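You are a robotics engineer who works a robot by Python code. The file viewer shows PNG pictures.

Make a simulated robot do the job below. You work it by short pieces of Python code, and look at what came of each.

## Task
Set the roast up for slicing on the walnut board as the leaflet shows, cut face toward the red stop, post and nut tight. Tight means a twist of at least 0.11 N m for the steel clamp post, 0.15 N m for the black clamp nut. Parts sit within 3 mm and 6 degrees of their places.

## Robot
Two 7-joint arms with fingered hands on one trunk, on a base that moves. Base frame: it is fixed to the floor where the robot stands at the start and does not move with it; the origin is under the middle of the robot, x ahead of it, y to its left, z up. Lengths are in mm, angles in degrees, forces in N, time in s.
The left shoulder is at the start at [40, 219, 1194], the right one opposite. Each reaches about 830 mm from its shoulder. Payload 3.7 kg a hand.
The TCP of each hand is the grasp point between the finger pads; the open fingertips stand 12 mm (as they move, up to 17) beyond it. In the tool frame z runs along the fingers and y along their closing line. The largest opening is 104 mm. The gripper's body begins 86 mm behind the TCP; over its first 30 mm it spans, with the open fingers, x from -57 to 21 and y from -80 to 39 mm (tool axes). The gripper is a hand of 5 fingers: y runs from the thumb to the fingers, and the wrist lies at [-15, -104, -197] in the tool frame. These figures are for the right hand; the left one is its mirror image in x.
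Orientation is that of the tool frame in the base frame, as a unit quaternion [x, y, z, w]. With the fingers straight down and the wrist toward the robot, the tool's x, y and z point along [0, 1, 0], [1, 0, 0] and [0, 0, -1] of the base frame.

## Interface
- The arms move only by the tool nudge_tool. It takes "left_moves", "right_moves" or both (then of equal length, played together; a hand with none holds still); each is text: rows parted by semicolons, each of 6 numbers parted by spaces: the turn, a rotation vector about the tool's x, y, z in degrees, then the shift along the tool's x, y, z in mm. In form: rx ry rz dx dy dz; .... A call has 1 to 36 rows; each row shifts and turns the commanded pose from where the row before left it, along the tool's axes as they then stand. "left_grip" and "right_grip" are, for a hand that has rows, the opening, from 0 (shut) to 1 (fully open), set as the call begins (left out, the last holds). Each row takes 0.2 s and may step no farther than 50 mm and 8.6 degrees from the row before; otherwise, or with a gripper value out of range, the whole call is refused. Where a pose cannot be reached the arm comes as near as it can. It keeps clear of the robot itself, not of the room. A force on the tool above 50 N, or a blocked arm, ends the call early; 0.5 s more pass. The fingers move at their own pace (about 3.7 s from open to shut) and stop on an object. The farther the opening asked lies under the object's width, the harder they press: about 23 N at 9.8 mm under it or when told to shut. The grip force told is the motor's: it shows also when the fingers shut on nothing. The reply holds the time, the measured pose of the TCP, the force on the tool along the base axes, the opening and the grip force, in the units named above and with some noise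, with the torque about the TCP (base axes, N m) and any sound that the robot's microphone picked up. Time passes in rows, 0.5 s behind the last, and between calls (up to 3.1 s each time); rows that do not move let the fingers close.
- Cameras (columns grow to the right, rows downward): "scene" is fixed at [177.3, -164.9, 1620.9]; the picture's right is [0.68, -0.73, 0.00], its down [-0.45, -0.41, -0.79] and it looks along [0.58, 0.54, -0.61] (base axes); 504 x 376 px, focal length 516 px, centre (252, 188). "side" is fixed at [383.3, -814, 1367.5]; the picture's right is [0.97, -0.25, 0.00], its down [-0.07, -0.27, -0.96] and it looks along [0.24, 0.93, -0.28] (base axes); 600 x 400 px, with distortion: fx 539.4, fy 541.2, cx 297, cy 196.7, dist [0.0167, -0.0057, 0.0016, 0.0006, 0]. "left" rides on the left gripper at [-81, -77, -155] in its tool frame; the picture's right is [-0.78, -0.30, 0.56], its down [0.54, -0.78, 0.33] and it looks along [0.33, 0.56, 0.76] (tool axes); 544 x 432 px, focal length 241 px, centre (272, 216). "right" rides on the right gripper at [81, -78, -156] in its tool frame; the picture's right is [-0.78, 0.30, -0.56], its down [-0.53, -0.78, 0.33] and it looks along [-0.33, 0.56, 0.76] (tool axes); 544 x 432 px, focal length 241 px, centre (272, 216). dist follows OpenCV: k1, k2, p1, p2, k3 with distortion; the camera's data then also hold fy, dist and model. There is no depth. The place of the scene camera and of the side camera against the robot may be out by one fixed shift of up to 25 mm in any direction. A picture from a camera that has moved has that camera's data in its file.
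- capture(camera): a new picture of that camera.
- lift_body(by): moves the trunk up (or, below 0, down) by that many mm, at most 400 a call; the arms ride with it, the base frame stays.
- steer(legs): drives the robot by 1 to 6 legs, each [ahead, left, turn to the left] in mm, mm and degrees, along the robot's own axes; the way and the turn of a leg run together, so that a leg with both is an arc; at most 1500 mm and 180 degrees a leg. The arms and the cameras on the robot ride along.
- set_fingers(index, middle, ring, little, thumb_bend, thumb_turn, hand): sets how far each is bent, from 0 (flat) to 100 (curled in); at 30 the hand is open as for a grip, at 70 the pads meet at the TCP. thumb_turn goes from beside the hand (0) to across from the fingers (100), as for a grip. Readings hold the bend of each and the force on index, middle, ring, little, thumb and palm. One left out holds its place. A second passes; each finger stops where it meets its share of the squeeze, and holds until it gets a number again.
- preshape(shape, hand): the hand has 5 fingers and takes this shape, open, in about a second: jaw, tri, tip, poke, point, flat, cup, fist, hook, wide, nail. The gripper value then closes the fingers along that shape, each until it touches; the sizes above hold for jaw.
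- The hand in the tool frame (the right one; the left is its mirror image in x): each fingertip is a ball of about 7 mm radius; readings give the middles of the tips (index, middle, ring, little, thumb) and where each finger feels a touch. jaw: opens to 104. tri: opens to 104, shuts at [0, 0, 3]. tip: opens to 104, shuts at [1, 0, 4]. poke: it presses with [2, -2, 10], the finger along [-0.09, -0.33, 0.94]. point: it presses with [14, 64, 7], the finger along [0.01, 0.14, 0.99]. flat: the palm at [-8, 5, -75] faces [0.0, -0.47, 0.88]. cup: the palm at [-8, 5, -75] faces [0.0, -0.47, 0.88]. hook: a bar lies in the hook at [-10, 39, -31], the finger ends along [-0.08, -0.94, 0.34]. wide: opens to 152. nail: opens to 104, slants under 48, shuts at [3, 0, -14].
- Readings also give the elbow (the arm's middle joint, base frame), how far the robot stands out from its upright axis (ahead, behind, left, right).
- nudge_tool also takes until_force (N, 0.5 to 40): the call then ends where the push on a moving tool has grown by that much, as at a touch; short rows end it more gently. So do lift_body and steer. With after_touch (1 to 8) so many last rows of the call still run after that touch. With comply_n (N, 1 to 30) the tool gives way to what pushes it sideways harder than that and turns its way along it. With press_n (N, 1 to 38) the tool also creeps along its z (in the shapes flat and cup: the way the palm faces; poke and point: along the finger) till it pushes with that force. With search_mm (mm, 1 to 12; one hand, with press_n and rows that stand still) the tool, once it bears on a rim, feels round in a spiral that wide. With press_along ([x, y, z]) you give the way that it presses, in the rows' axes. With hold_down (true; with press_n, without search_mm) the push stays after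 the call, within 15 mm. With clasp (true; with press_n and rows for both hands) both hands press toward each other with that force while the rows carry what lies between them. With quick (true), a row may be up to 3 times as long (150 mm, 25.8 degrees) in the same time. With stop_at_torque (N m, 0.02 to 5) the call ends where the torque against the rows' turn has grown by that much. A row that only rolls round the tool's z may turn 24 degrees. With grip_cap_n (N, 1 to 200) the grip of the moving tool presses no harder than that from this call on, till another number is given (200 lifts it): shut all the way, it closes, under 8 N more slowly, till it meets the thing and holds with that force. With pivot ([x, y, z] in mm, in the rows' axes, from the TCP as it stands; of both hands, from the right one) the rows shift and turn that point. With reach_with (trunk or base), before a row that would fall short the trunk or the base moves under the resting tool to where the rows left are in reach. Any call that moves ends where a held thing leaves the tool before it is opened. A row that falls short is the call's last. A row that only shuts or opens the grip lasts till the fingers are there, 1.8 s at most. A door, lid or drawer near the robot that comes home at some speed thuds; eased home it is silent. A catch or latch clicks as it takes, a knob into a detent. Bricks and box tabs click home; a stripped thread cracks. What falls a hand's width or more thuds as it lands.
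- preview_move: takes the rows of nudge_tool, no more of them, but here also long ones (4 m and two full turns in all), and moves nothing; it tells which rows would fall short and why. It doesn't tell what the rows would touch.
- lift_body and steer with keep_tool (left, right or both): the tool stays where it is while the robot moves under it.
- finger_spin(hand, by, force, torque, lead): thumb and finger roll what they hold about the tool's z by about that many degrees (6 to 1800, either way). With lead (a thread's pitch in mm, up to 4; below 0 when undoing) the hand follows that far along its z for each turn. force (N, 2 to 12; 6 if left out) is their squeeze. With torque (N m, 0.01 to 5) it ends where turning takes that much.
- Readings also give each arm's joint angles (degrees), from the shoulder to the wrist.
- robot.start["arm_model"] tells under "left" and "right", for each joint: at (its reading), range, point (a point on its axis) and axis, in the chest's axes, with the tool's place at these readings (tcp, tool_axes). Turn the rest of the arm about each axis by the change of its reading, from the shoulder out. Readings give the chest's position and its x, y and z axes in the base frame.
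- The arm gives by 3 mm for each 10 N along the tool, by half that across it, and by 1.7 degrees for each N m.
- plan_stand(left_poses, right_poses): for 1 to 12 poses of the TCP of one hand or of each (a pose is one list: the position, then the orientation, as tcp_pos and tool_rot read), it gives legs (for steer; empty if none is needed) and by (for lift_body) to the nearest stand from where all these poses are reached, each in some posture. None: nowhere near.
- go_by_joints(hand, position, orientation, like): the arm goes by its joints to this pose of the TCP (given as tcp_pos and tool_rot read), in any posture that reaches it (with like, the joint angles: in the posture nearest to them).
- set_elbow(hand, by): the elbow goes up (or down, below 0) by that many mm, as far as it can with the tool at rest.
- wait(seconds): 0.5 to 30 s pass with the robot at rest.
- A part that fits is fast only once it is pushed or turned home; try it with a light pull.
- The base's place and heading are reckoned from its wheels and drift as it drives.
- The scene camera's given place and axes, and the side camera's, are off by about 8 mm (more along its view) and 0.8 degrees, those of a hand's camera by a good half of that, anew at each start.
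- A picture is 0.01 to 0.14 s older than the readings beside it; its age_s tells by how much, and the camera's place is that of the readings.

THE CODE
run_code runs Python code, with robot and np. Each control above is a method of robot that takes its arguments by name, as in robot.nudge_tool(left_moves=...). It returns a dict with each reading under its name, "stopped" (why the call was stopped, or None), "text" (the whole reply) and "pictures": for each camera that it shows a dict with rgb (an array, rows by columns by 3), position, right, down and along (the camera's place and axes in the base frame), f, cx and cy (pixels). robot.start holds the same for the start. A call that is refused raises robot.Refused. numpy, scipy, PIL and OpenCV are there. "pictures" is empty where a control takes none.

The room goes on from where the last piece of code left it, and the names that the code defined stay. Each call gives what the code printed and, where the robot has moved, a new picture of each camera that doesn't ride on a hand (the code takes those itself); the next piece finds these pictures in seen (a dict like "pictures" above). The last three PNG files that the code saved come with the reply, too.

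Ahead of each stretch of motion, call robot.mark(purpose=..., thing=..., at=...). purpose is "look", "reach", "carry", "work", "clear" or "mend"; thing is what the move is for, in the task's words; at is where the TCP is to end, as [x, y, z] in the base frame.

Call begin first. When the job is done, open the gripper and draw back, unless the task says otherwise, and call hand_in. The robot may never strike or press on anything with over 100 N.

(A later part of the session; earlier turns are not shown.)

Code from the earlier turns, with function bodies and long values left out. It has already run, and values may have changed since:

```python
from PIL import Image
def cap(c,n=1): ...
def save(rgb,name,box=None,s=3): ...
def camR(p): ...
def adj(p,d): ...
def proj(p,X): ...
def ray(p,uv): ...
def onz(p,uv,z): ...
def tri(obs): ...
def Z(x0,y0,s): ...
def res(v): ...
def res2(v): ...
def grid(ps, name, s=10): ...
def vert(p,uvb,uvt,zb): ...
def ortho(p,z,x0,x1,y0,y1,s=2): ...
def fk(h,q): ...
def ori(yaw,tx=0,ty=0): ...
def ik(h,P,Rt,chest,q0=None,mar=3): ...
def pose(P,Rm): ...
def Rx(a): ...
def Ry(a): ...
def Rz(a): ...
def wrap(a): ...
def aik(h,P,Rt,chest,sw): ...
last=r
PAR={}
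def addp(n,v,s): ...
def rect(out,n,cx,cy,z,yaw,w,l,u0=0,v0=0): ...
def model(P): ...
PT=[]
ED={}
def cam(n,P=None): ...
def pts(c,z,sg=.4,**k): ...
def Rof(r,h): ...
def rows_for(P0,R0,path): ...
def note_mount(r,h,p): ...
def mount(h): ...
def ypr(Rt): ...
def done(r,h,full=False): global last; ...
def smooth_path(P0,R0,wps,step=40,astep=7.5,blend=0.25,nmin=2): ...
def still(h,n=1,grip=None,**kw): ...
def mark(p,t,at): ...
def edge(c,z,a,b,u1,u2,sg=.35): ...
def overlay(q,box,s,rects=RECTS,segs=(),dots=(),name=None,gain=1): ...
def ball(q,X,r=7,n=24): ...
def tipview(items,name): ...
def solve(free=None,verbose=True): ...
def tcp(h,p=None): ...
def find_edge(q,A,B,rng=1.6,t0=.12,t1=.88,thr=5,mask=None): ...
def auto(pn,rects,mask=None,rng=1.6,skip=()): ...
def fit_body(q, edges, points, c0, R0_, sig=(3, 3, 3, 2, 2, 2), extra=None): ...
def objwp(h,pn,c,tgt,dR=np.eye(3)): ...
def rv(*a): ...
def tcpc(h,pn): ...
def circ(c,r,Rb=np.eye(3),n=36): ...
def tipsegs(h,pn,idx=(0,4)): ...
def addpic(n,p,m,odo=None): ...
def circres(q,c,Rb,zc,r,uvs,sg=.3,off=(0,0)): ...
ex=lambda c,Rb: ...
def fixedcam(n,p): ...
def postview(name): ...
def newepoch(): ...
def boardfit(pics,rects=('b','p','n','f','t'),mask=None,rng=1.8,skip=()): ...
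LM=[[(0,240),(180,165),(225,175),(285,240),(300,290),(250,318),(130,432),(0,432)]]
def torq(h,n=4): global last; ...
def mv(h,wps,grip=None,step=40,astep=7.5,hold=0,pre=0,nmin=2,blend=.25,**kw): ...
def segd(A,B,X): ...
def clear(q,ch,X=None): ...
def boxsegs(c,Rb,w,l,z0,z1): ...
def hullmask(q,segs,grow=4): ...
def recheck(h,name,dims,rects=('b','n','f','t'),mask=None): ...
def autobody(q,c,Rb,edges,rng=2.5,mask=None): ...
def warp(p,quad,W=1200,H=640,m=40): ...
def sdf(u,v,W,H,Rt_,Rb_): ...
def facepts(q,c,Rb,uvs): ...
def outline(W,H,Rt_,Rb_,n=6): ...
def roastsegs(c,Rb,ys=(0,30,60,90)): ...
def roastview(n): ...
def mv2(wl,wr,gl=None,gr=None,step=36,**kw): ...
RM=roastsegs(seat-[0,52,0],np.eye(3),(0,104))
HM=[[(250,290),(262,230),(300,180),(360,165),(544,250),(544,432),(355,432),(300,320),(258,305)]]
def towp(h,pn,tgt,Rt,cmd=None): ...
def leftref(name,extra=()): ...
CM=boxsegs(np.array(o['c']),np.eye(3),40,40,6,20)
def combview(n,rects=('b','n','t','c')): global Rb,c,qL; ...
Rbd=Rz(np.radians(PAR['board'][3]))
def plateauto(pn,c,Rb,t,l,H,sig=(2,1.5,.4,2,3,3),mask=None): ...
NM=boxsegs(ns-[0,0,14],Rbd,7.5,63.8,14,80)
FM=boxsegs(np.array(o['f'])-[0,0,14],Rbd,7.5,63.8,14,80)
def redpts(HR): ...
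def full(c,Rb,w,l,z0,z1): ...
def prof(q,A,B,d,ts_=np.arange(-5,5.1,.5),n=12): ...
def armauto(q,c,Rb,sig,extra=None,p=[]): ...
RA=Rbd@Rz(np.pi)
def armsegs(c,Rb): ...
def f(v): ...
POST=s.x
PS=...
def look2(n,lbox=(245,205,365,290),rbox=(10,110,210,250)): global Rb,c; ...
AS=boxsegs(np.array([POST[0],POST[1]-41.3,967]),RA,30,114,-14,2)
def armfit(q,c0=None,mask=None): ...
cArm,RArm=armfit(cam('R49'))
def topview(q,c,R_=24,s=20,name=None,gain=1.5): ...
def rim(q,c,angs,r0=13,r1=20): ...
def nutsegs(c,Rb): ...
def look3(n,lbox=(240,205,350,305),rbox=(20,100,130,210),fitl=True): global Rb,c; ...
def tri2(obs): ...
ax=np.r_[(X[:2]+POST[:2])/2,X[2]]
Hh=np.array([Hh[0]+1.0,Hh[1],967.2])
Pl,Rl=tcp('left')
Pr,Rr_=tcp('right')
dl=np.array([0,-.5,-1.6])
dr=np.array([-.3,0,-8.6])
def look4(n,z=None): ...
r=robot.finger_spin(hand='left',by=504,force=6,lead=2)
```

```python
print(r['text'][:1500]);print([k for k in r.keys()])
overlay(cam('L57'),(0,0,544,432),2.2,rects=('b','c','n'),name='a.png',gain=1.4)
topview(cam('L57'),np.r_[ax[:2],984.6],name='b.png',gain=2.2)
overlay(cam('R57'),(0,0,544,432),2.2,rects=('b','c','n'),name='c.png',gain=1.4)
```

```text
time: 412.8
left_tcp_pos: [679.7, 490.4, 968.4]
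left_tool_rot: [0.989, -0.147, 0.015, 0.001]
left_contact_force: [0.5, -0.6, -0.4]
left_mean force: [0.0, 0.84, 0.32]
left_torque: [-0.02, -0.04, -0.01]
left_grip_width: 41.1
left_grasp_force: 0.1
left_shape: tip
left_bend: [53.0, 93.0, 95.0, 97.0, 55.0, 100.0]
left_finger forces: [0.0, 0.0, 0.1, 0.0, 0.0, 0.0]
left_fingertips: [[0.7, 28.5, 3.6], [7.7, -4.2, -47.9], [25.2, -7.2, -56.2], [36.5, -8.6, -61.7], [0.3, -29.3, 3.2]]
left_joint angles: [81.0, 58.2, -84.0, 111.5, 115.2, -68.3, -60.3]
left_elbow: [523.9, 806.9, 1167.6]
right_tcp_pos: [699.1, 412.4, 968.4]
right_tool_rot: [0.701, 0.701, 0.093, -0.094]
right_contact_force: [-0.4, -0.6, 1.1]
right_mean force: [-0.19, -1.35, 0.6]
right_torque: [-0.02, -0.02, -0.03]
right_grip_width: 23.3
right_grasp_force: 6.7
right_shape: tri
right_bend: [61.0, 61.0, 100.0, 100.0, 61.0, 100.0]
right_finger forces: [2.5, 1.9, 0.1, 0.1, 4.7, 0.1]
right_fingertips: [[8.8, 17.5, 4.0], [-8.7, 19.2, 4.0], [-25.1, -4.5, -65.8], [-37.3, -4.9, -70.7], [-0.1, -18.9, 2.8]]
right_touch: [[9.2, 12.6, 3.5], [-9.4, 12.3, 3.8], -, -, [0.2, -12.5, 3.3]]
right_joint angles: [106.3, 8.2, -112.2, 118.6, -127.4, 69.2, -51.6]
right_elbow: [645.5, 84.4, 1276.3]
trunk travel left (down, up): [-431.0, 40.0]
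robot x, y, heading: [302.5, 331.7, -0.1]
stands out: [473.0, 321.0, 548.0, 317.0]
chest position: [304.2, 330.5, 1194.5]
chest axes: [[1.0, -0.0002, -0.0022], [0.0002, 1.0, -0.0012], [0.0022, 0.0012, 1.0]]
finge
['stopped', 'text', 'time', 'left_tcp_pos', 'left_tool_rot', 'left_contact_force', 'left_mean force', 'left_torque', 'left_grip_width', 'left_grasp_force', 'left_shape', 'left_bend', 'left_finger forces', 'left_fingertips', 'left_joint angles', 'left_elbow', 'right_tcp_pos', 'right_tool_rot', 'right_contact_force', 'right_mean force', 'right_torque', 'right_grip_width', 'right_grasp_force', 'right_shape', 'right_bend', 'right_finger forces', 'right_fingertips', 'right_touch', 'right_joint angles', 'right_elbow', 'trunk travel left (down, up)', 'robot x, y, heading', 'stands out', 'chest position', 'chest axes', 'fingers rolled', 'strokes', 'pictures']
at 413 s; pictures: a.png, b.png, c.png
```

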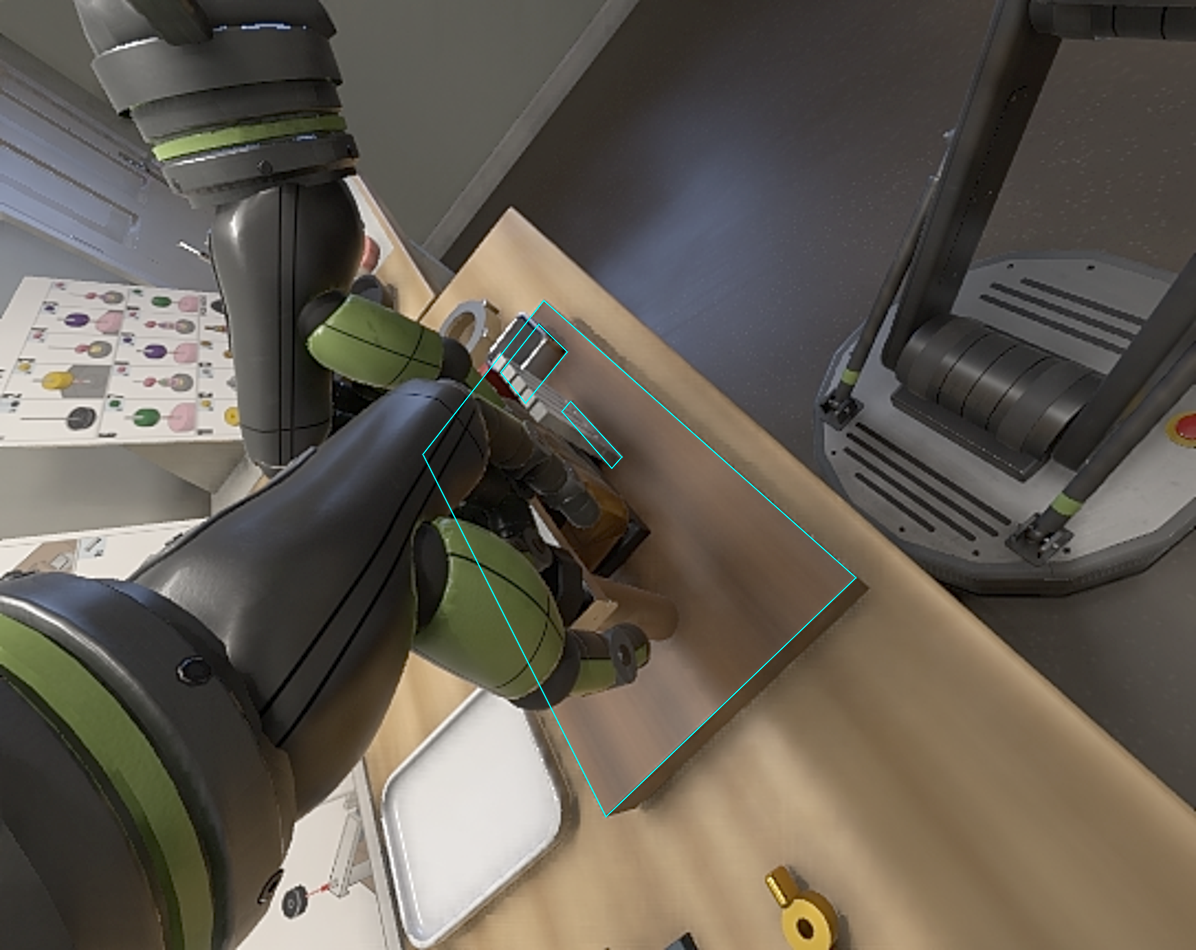

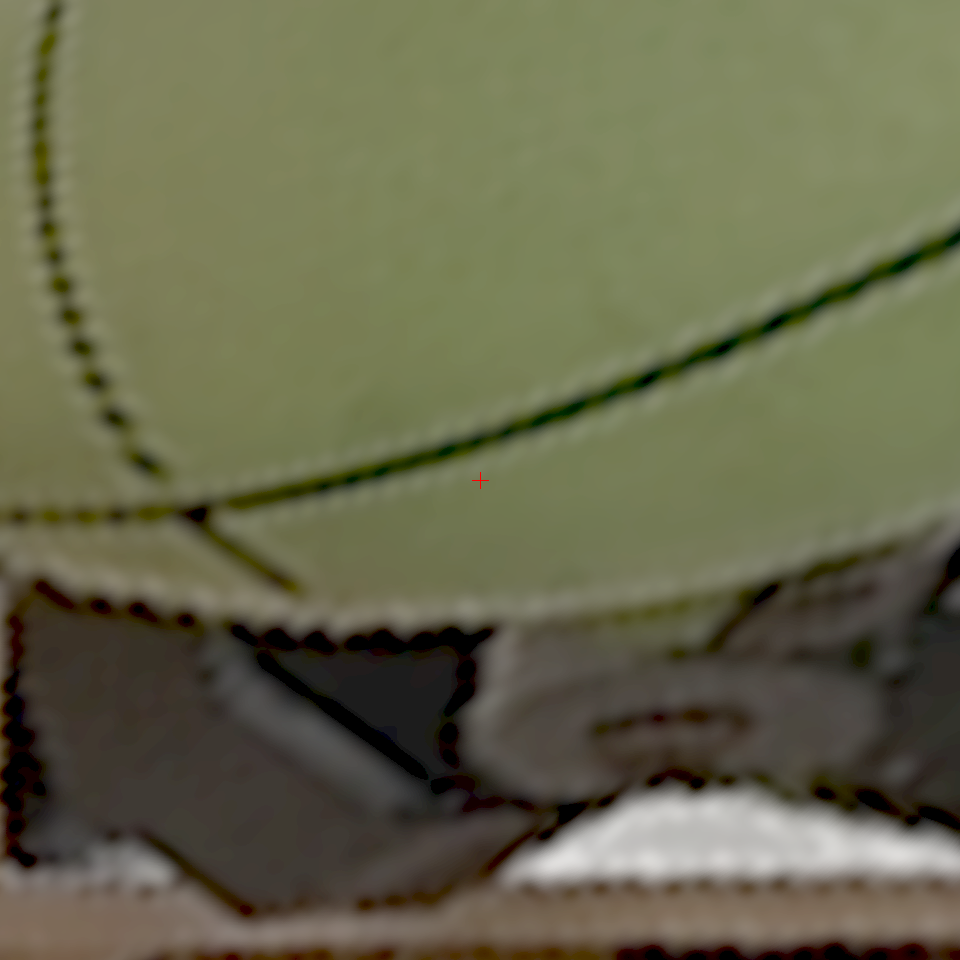

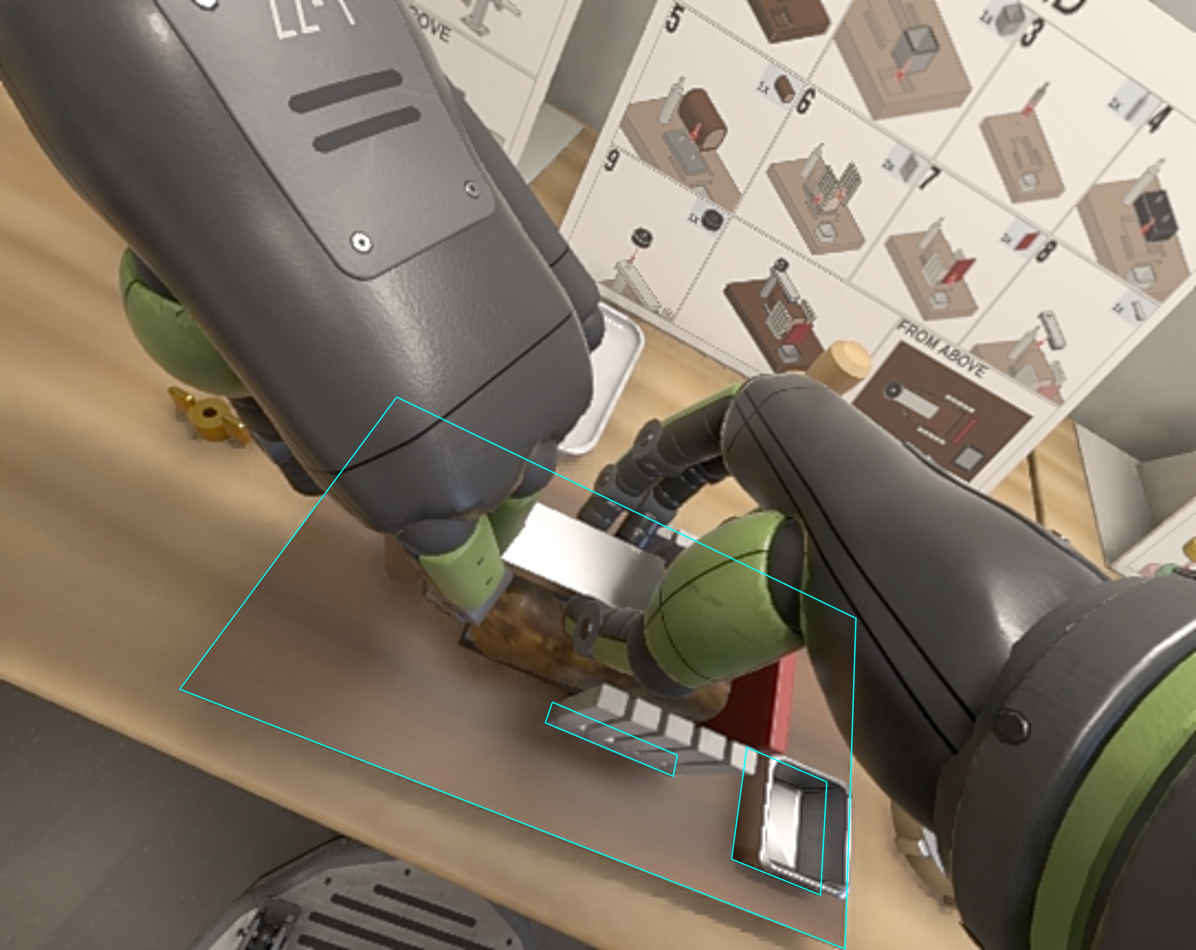

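```python
Rn3=ori(-101);T3=np.r_[ax[:2],983.0]+Rn3[:,1]*.5
mark('mend','black clamp nut',T3)
P,Rt=tcp('left');w=towp('left','L57',T3,Rn3)
mv('left',[(P+[1,0,19],Rt),w],grip=41,step=7,hold=1,blend=.3)
done(last,'right')
look4(58,z=984.6)
topview(cam('L58'),np.r_[ax[:2],984.6],name='c.png',gain=2.2)
```

```text
t 414.6 stopped: None | tcp [698.22 484.51 982.4 ] yaw,tx,ty [-101.11    0.12    0.1 ]
   tcp_pos: [698.3, 484.4, 982.9] | contact_force: [0.1, -0.5, 0.3] | torque: [-0.02, 0.01, 0.0] | grip_width: 39.8 | grasp_force: 0.0 | bend: [53.0, 93.0, 95.0, 97.0, 55.0, 100.0] | finger forces: [0.1, 0.1, 0.0, 0.1, 0.0, 0.1] | fingertips: [[-0.6, 28.0, 4.4], [7.7, -4.2, -47.9], [25.2, -7.2, -56.2], [36.5, -8.6, -61.7], [0.2, -28.4, 3.4]] | joint angles: [82.6, 56.2, -83.0, 108.5, 115.3, -68.6, -54.2] | elbow: [534.9, 802.6, 1177.0] | left joints allow a turn about the tool's z of: [150.0, -140.0] | chest position: [304.3, 330.5, 1194.5]
t 414.6 stopped: None | tcp [699.11 412.21 968.05] yaw,tx,ty [ 0.02  0.03 15.17]
   tcp_pos: [699.1, 412.4, 968.4] | contact_force: [-0.4, -0.8, 0.5] | torque: [-0.04, 0.0, 0.0] | grip_width: 23.3 | grasp_force: 5.8 | bend: [61.0, 61.0, 100.0, 100.0, 61.0, 100.0] | finger forces: [2.6, 2.1, 0.0, 0.1, 4.6, 0.1] | fingertips: [[8.8, 17.5, 4.0], [-8.7, 19.2, 4.0], [-25.1, -4.5, -65.8], [-37.3, -4.9, -70.7], [-0.1, -18.9, 2.8]] | touch: [[9.0, 13.0, 3.8], [-9.5, 13.7, 4.1], -, -, [0.0, -13.0, 2.9]] | joint angles: [106.3, 8.2, -112.2, 118.7, -127.4, 69.2, -51.6] | elbow: [645.5, 84.4, 1276.3] | left joints allow a turn about the tool's z of: [150.0, -140.0] | chest position: [304.3, 330.5, 1194.5]
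L58 ['bNLFL', 'bFLFR', 'bNRNL']
cost 5.39335391570715 12 []
L58 ['bNLFL', 'bFLFR', 'bNRNL']
cost 4.792081633706868 12 []
[ 0.08 -1.05  0.22  0.08 -0.06  0.01]
R58 ['bNLFL', 'bNRNL']
cost 4.09100035963511 10 []
R58 ['bNLFL', 'bNRNL']
cost 4.647392409988723 10 []
[ 0.69  0.18 -0.03 -0.09  0.04 -0.09]
[697.4  483.52 982.21] [698.97 411.06 967.84]
at 415 s; pictures: scene, side, a.png, b.png, c.png
```

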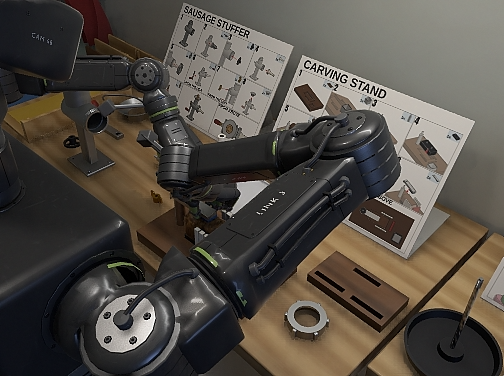

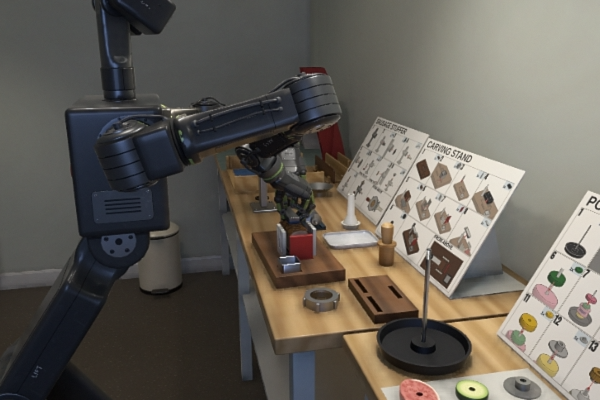

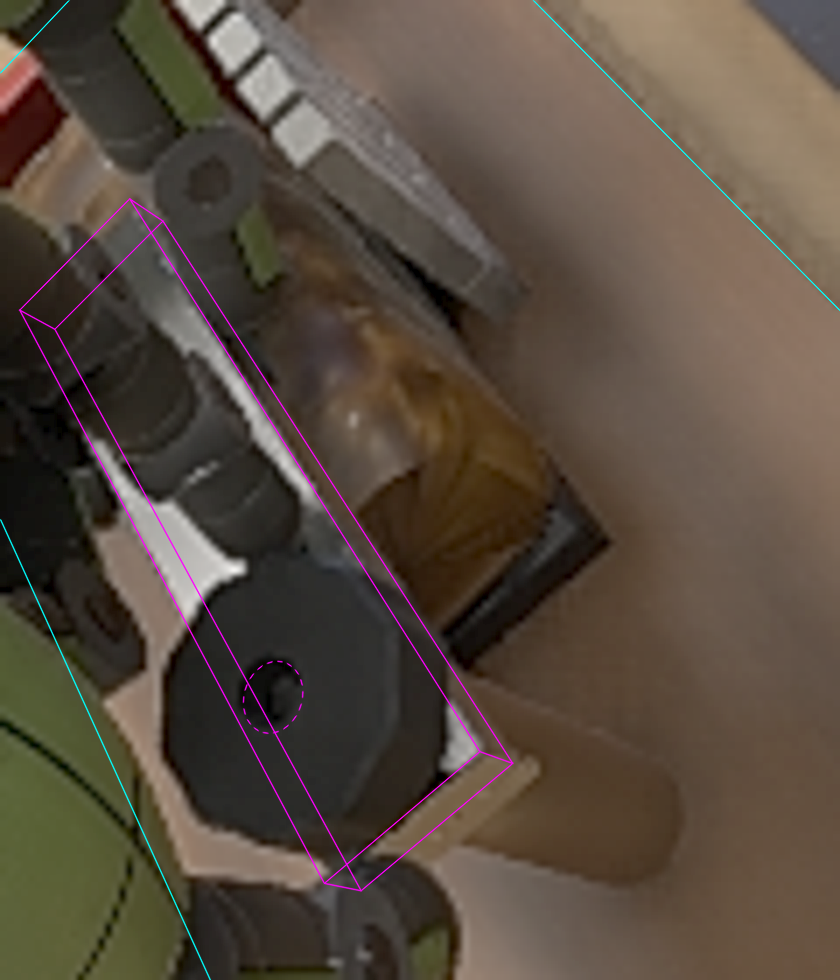

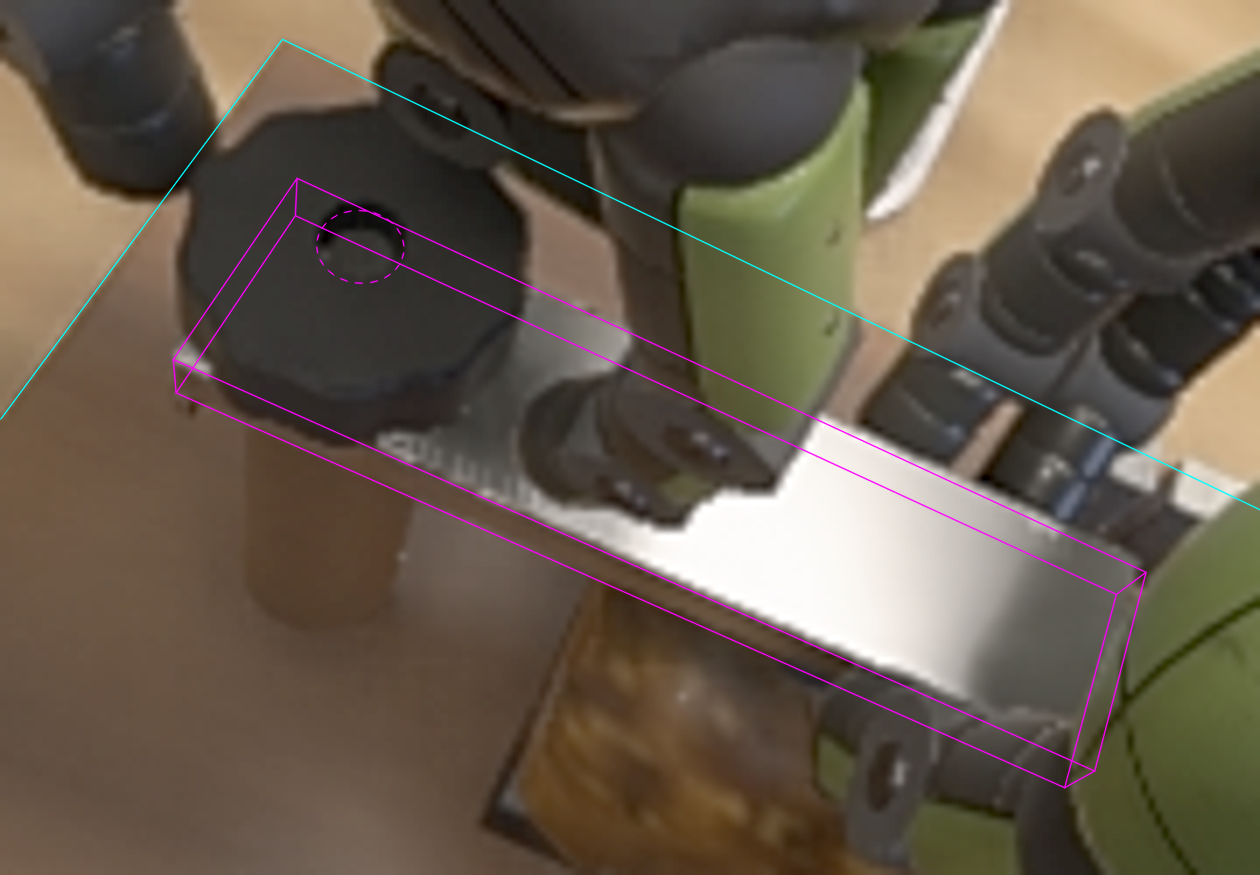

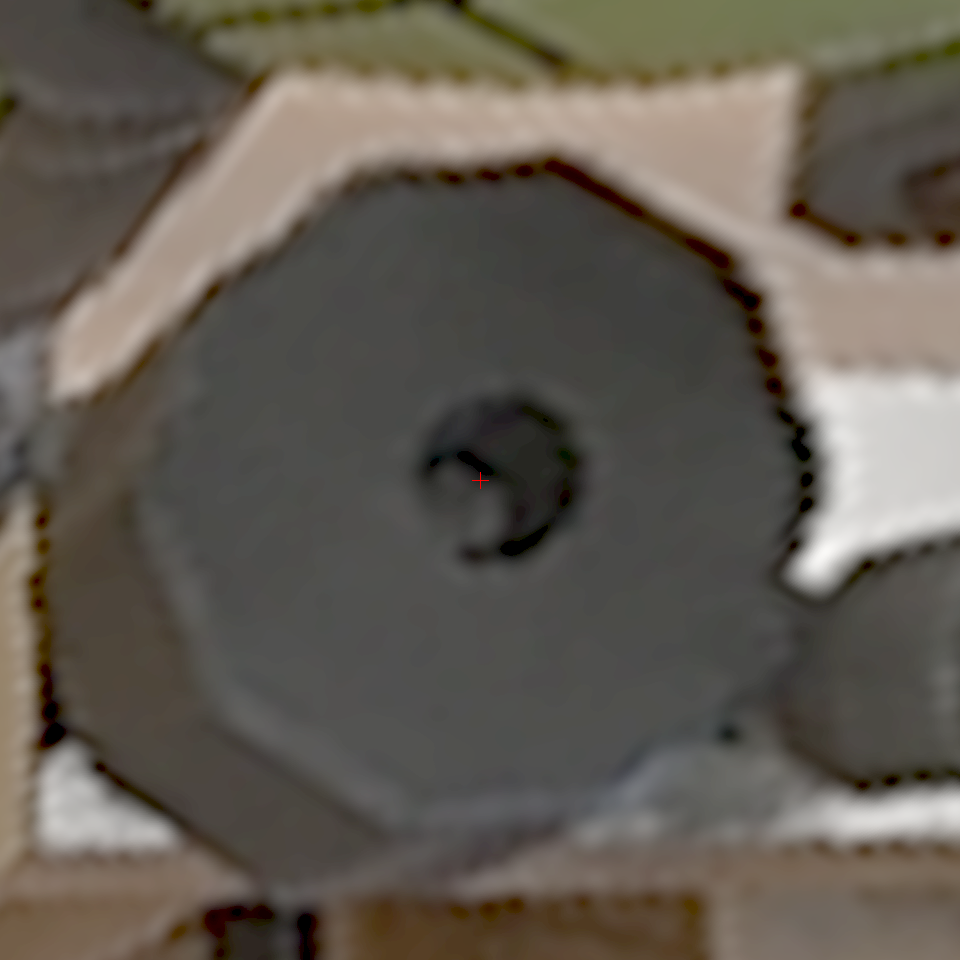

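```python
mark('work','black clamp nut',T3)
still('left',2,grip=0,grip_cap_n=21)
r=done(robot.nudge_tool(left_moves='; '.join(['0 0 1.5 0 0 0']*14),stop_at_torque=0.21),'left')
tq=torq('left',4);print(last['text'][:1300])
look4(59,z=985)
topview(cam('L59'),np.r_[ax[:2],984.6],name='c.png',gain=2.2)
```

```text
t 416.1 stopped: None | tcp [700.01 484.   982.46] yaw,tx,ty [-100.5     0.09    0.31]
   tcp_pos: [700.5, 484.6, 982.2] | contact_force: [5.7, -0.5, -0.7] | mean force: [1.2, -0.35, 0.13] | torque: [-0.06, -0.02, 0.23] | grip_width: 27.9 | grasp_force: 20.6 | bend: [60.0, 98.0, 99.0, 100.0, 59.0, 100.0] | finger forces: [19.9, 0.0, 0.0, 0.0, 20.9, 0.0] | fingertips: [[-8.6, 19.4, 5.1], [8.2, -4.7, -53.9], [24.6, -7.1, -62.0], [36.2, -6.8, -67.4], [-2.5, -22.8, 3.3]] | touch: [[-8.5, 15.1, 4.6], -, -, -, [-2.4, -16.9, 2.9]] | joint angles: [82.6, 56.3, -82.9, 108.5, 115.1, -68.2, -53.8] | elbow: [533.3, 802.4, 1170.3] | left joints allow a turn about the tool's z of: [150.0, -140.0] | chest position: [306.1, 330.4, 1194.1]
t 419.4 stopped: None | tcp [694.8  488.8  982.08] yaw,tx,ty [-121.85    0.34   -0.28]
   tcp_pos: [695.1, 488.5, 982.4] | contact_force: [-5.4, 7.3, -0.2] | torque: [-0.01, 0.05, 0.13] | grip_width: 27.2 | grasp_force: 20.5 | bend: [65.0, 100.0, 100.0, 100.0, 60.0, 100.0] | finger forces: [15.0, 0.1, 0.0, 0.0, 18.8, 0.1] | fingertips: [[-11.9, 14.6, 3.2], [7.1, -3.3, -58.1], [24.4, -3.5, -66.2], [37.0, -6.2, -70.8], [-2.2, -20.4, 3.1]] | touch: [[-8.7, 10.7, 3.1], -, -, -, [-1.1, -15.1, 2.4]] | joint angles: [82.6, 49.7, -82.6, 100.8, 120.4, -81.3, -73.1] | elbow: [560.2, 777.0, 1171.5] | left joints allow a turn about the tool's z of: [130.0, -170.0] | chest position: [303.9, 332.9, 1195.5]
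[-0.01  0.07  0.    0.  ] [ 0.01 -0.01  0.02] [-5.77, 1.84, 0.68]
time: 421.9
left_tcp_pos: [696.0, 485.1, 981.9]
left_tool_rot: [0.96, -0.279, -0.002, -0.002]
left_contact_force: [-6.2, 0.7, 0.0]
left_mean force: [-5.77, 1.84, 0.68]
left_torque: [0.0, 0.02, 0.0]
left_grip_width: 3.5
left_grasp_force: 0.1
left_shape: tip
left_bend: [70.0, 96.0, 98.0, 99.0, 74.0, 99.0]
left_finger forces: [0.1, 0.1, 0.0, 0.1, 0.0, 0.1]
left_fingertips: [[-0.5, 7.5, 2.9], [8.9, -3.5, -51.0], [25.0, -6.6, -60.3], [36.0, -8.1, -64.4], [-8.5, 5.0, -0.9]]
left_joint angles: [82.6, 49.5, -82.5, 100.6, 120.6, -81.4, -73.4]
left_elbow: [563.0, 777.4, 1168.8]
right_tcp_pos: [700.8, 412.5, 968.6]
right_tool_rot: [0.703, 0.699, 0.094, -0.094]
right_contact_force: [3.5, -0.8, 0.4]
right_mean force: [3.28, -1.08, -0.11]
right_torque: [-0.02, 0.02, -0.15]
right_grip_width: 23.5
right_grasp_force: 5.9
right_shape: tri
right_bend: [60.0, 62.0, 100.0, 100.0, 61.0, 100.0]
right_finger forces: [5.7, 2.0, 0.1, 0.1, 4.7, 0.0]
right_fingertips: [[8.6, 19.7, 3.3], [-8.8, 17.9, 3.2], [-25.1, -4.5, -65.8], [-37.3, -4.9, -70.7], [0.7, -18.8, 2.4]]
right_touch: [[9.8, 14.7, 4.4], [-8.9, 11.5, 3.3], -, -, [0.2, -13.4, 1.4]]
right_joint angles: [106.2, 8.2, -112.3, 118.4, -127.5, 69.3, -51.4]
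right_elbow: [649.4, 82.5, 1274.9]
trunk travel left (down, up): [-431.0, 40.0]
robot x, y, heading
L59 []
Traceback (most recent call last):
  File "code119", line 5, in <module>
    look4(59,z=985)
    ~~~~~^^^^^^^^^^
  File "code114", line 13, in look4
    auto(nm,('b',),M+[hullmask(cam(nm),m,2) for m in (NS,AS,PS,RM,FM,NM,CM)],2.2);solve(free=['e'+nm],verbose=False)
                                                                                  ~~~~~^^^^^^^^^^^^^^^^^^^^^^^^^^^^^
  File "code21", line 28, in solve
    s=least_squares(f,np.concatenate([PAR[k] for k in keys]),method='lm',x_scale='jac',ftol=1e-6)
  File "code21", line 26, in f
    r=np.concatenate(r);r=np.sign(r)*np.sqrt(2*4*(np.sqrt(1+r*r/4)-1))
ValueError: need at least one array to concatenate
at 422 s; pictures: scene, side
```

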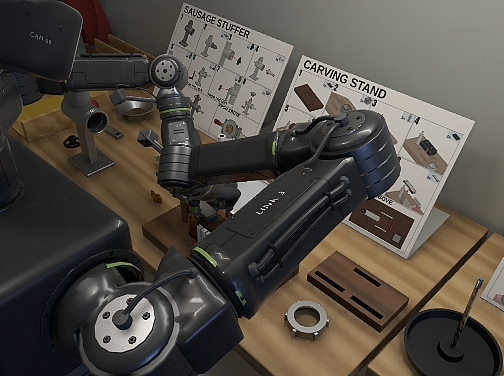

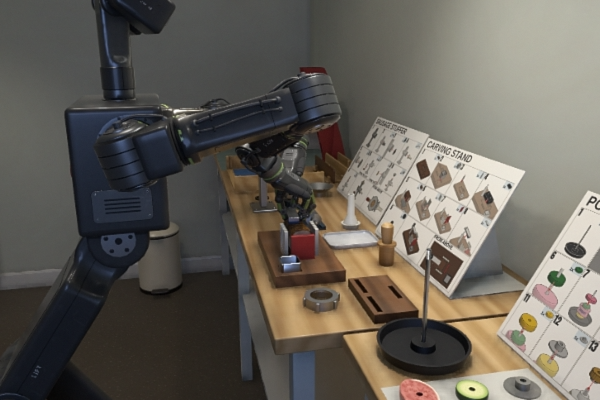

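```python
overlay(cam('L59'),(0,0,544,432),2.2,rects=('b','c','n'),name='a.png',gain=1.4)
overlay(cam('R59'),(0,0,544,432),2.2,rects=('b','c','n'),name='b.png',gain=1.4)
pS=fixedcam('S',cap('scene',6));pD=fixedcam('D',cap('side',6))
a=overlay(pS,(120,140,320,320),4,rects=('b',),gain=1.6)
b=overlay(pD,(240,180,360,300),6,rects=('b',),gain=1.6)
Image.fromarray(np.hstack([a,b])).save('c.png')
```

```text
at 422 s; pictures: a.png, b.png, c.png
```

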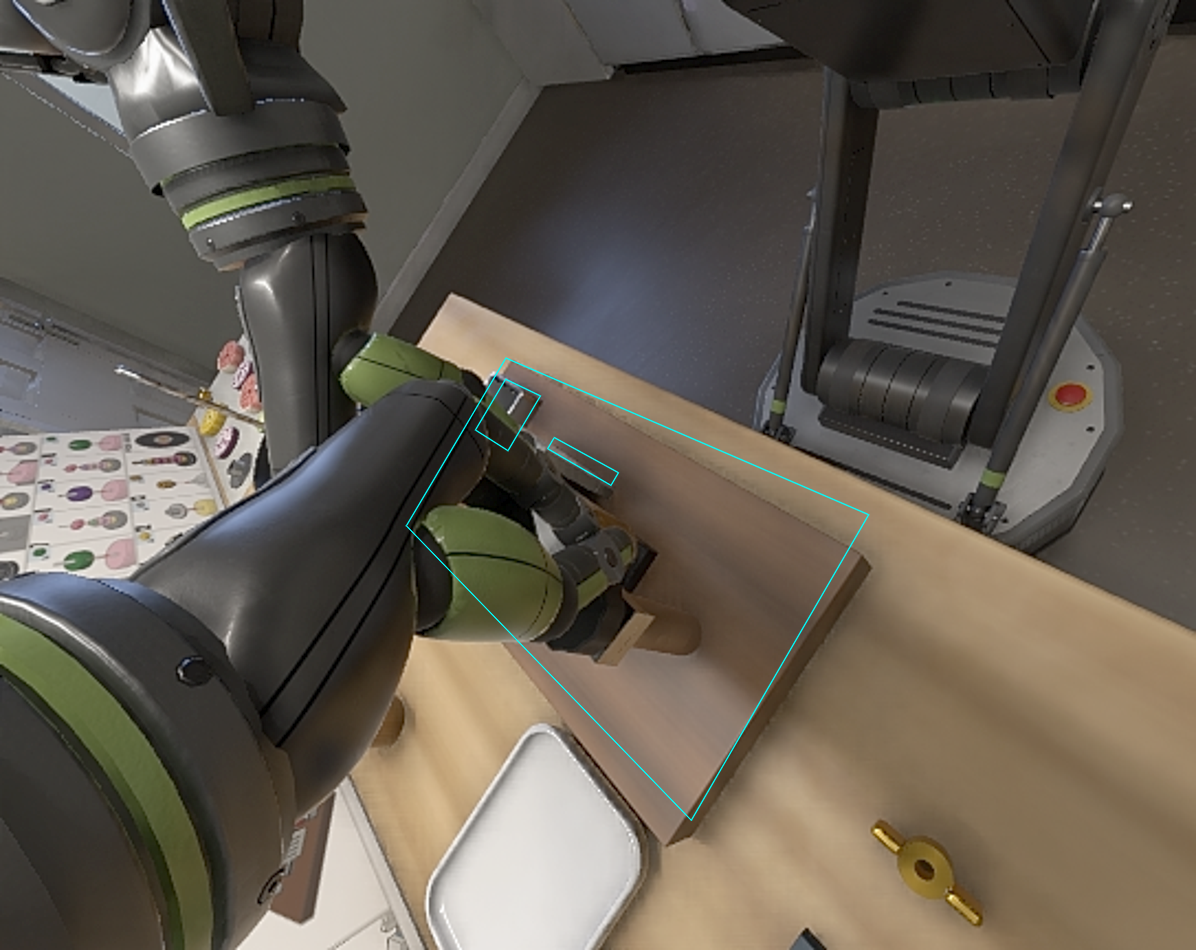

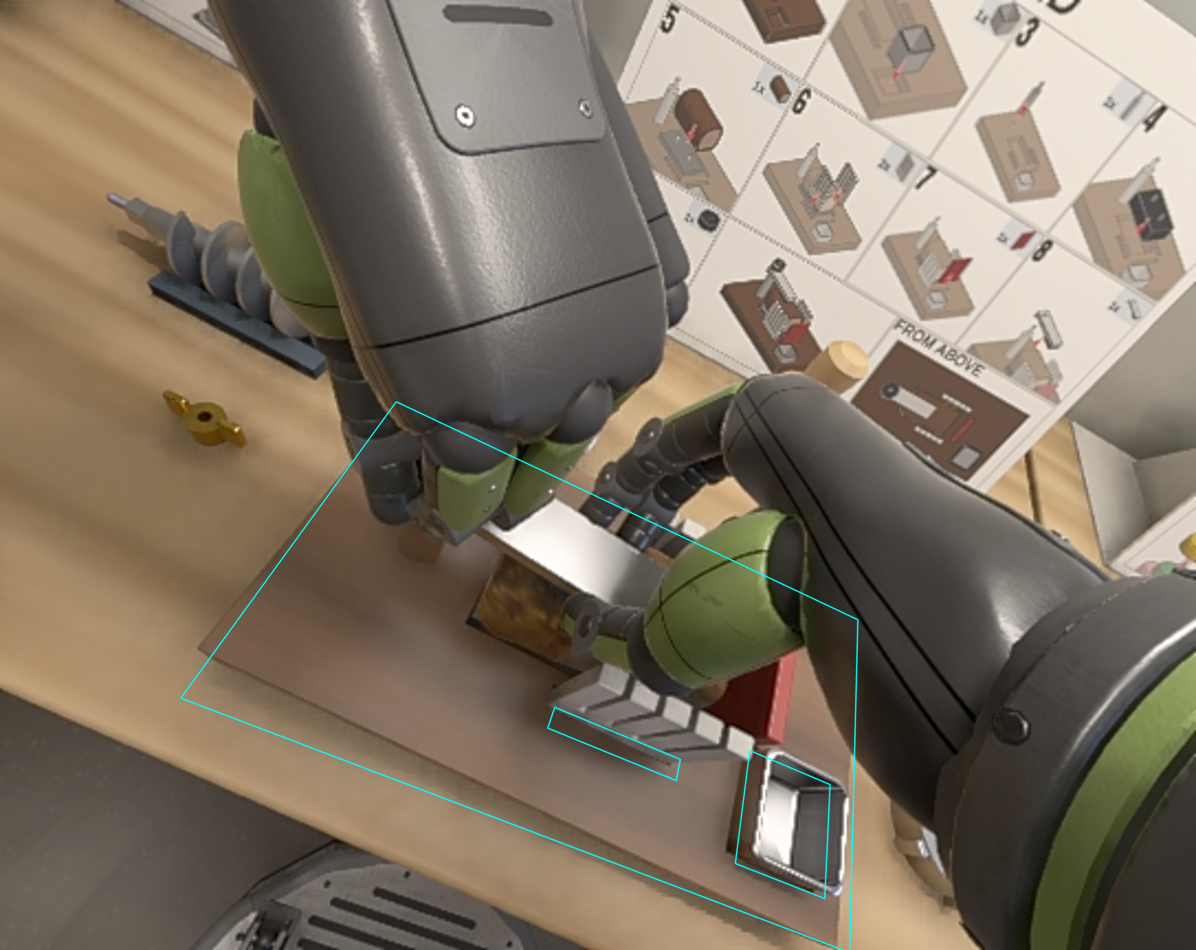

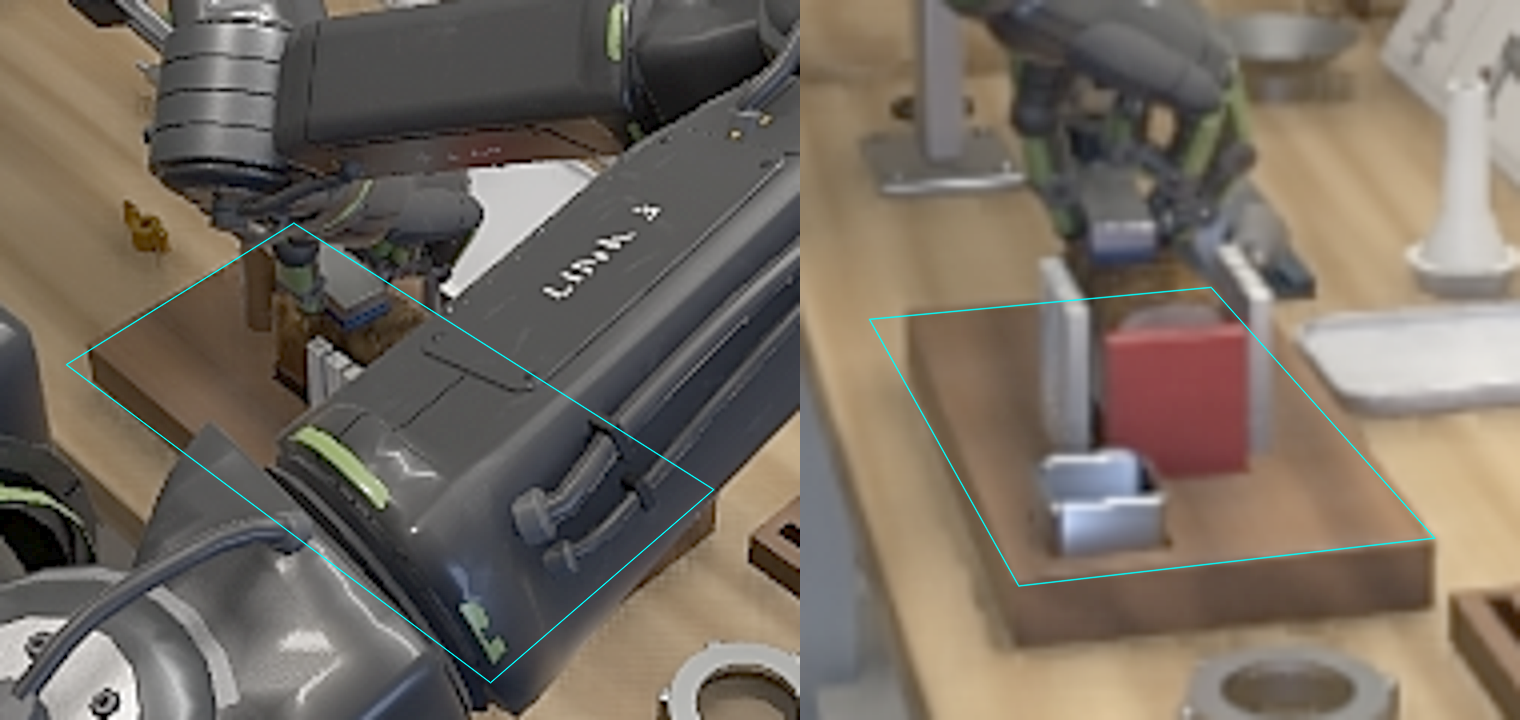

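```python
o=model(PAR);print({k:np.round(o['b'+k],1) for k in('NL','FL','FR','NR')},PAR['board'])
A=onz(cam('L59'),np.array([863,551])/2.2,888);B=onz(cam('L59'),np.array([671,843])/2.2,888);C=onz(cam('R59'),np.array([199,649])/2.2,888);print(A,B,C)
old=PAR['board'].copy();yaw=np.degrees(np.arctan2(*(B-A)[[1,0]]));mid=(A+B)/2;L2=np.linalg.norm(np.array(o['bNL'])-o['bNR'])/2
cen=mid-Rz(np.radians(yaw))@[0,L2,0];print(cen,yaw)
```

```text
{'NL': array([618. , 533.6, 888. ]), 'FL': array([777.1, 533.2, 888. ]), 'FR': array([776.3, 233.8, 888. ]), 'NR': array([617.2, 234.2, 888. ])} [697.16 383.72 887.98  -0.14]
[634.02 539.1  888.  ] [791.21 530.58 888.  ] [635.05 539.03 888.  ]
[704.51 385.35 888.  ] -3.1030418614042157
at 422 s; pictures: none, as the robot has not moved
```

```python
B0=old.copy();MOD0=dict(RM=RM,FM=FM,NM=NM,CM=CM,PS=PS,AS=AS);POST0=POST.copy()
def reboard():
    global RM,FM,NM,CM,PS,AS,POST,ax,Rbd,RA,o
    b=PAR['board'];Rd=Rz(np.radians(b[3]-B0[3]));T=lambda X:np.r_[b[:2],0]+Rd@(np.array(X)-np.r_[B0[:2],0])
    RM,FM,NM,CM,PS,AS=[[(T(a),T(b_)) for a,b_ in MOD0[k]] for k in('RM','FM','NM','CM','PS','AS')]
    POST=np.r_[T(POST0[:3]),POST0[3:]];ax=T([697.75,483.9,985]);Rbd=Rz(np.radians(b[3]));RA=Rbd@Rz(np.pi);o=model(PAR);print('board',b,'axis',ax)
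def bfit(n,rng=2.2,it=3):
    newepoch()
    for k in range(it):
        reboard();NS=boxsegs(ax,np.eye(3),50,70,-17,25);ED.clear()
        for nm,M in(('L%d'%n,LM),('R%d'%n,HM)):
            auto(nm,('b',),M+[hullmask(cam(nm),m,2) for m in (NS,AS,PS,RM,FM,NM,CM)],rng)
        solve(free=['board','eL%d'%n,'eR%d'%n],verbose=False)
    reboard();print(PAR['eL%d'%n],PAR['eR%d'%n])
PAR['board']=np.array([cen[0],cen[1],887.98,yaw]);bfit(59)
zz=Z(140,175,7)
overlay(cam('R59'),(140,175,320,300),7,rects=('b',),segs=armsegs(np.r_[ax[:2],967],RA)[:12]+PS,name='b.png',gain=1.5)
overlay(cam('L59'),(230,200,350,320),8,rects=('b',),segs=armsegs(np.r_[ax[:2],967],RA)[:12]+PS+circ(ax,16.6),name='a.png',gain=1.8)
```

```text
board [704.51 385.35 887.98  -3.1 ] axis [710.27 485.37 985.  ]
L59 ['bNLFL', 'bFLFR', 'bNRNL']
R59 ['bNLFL', 'bNRNL']
cost 2.5759320881807217 26 []
board [705.21 385.52 888.04  -3.62] axis [711.88 485.48 985.  ]
L59 ['bNLFL', 'bFLFR', 'bNRNL']
R59 ['bNLFL', 'bNRNL']
cost 2.460595692208736 26 []
board [705.21 385.51 888.03  -3.62] axis [711.87 485.47 985.  ]
L59 ['bNLFL', 'bFLFR', 'bNRNL']
R59 ['bNLFL', 'bNRNL']
cost 2.4537621402497303 26 []
board [705.21 385.51 888.03  -3.62] axis [711.87 485.47 985.  ]
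[ 0.33 -0.18  0.75  0.06  0.01 -0.04] [ 0.26 -0.6  -0.6  -0.01 -0.03  0.1 ]
at 422 s; pictures: b.png, a.png
```

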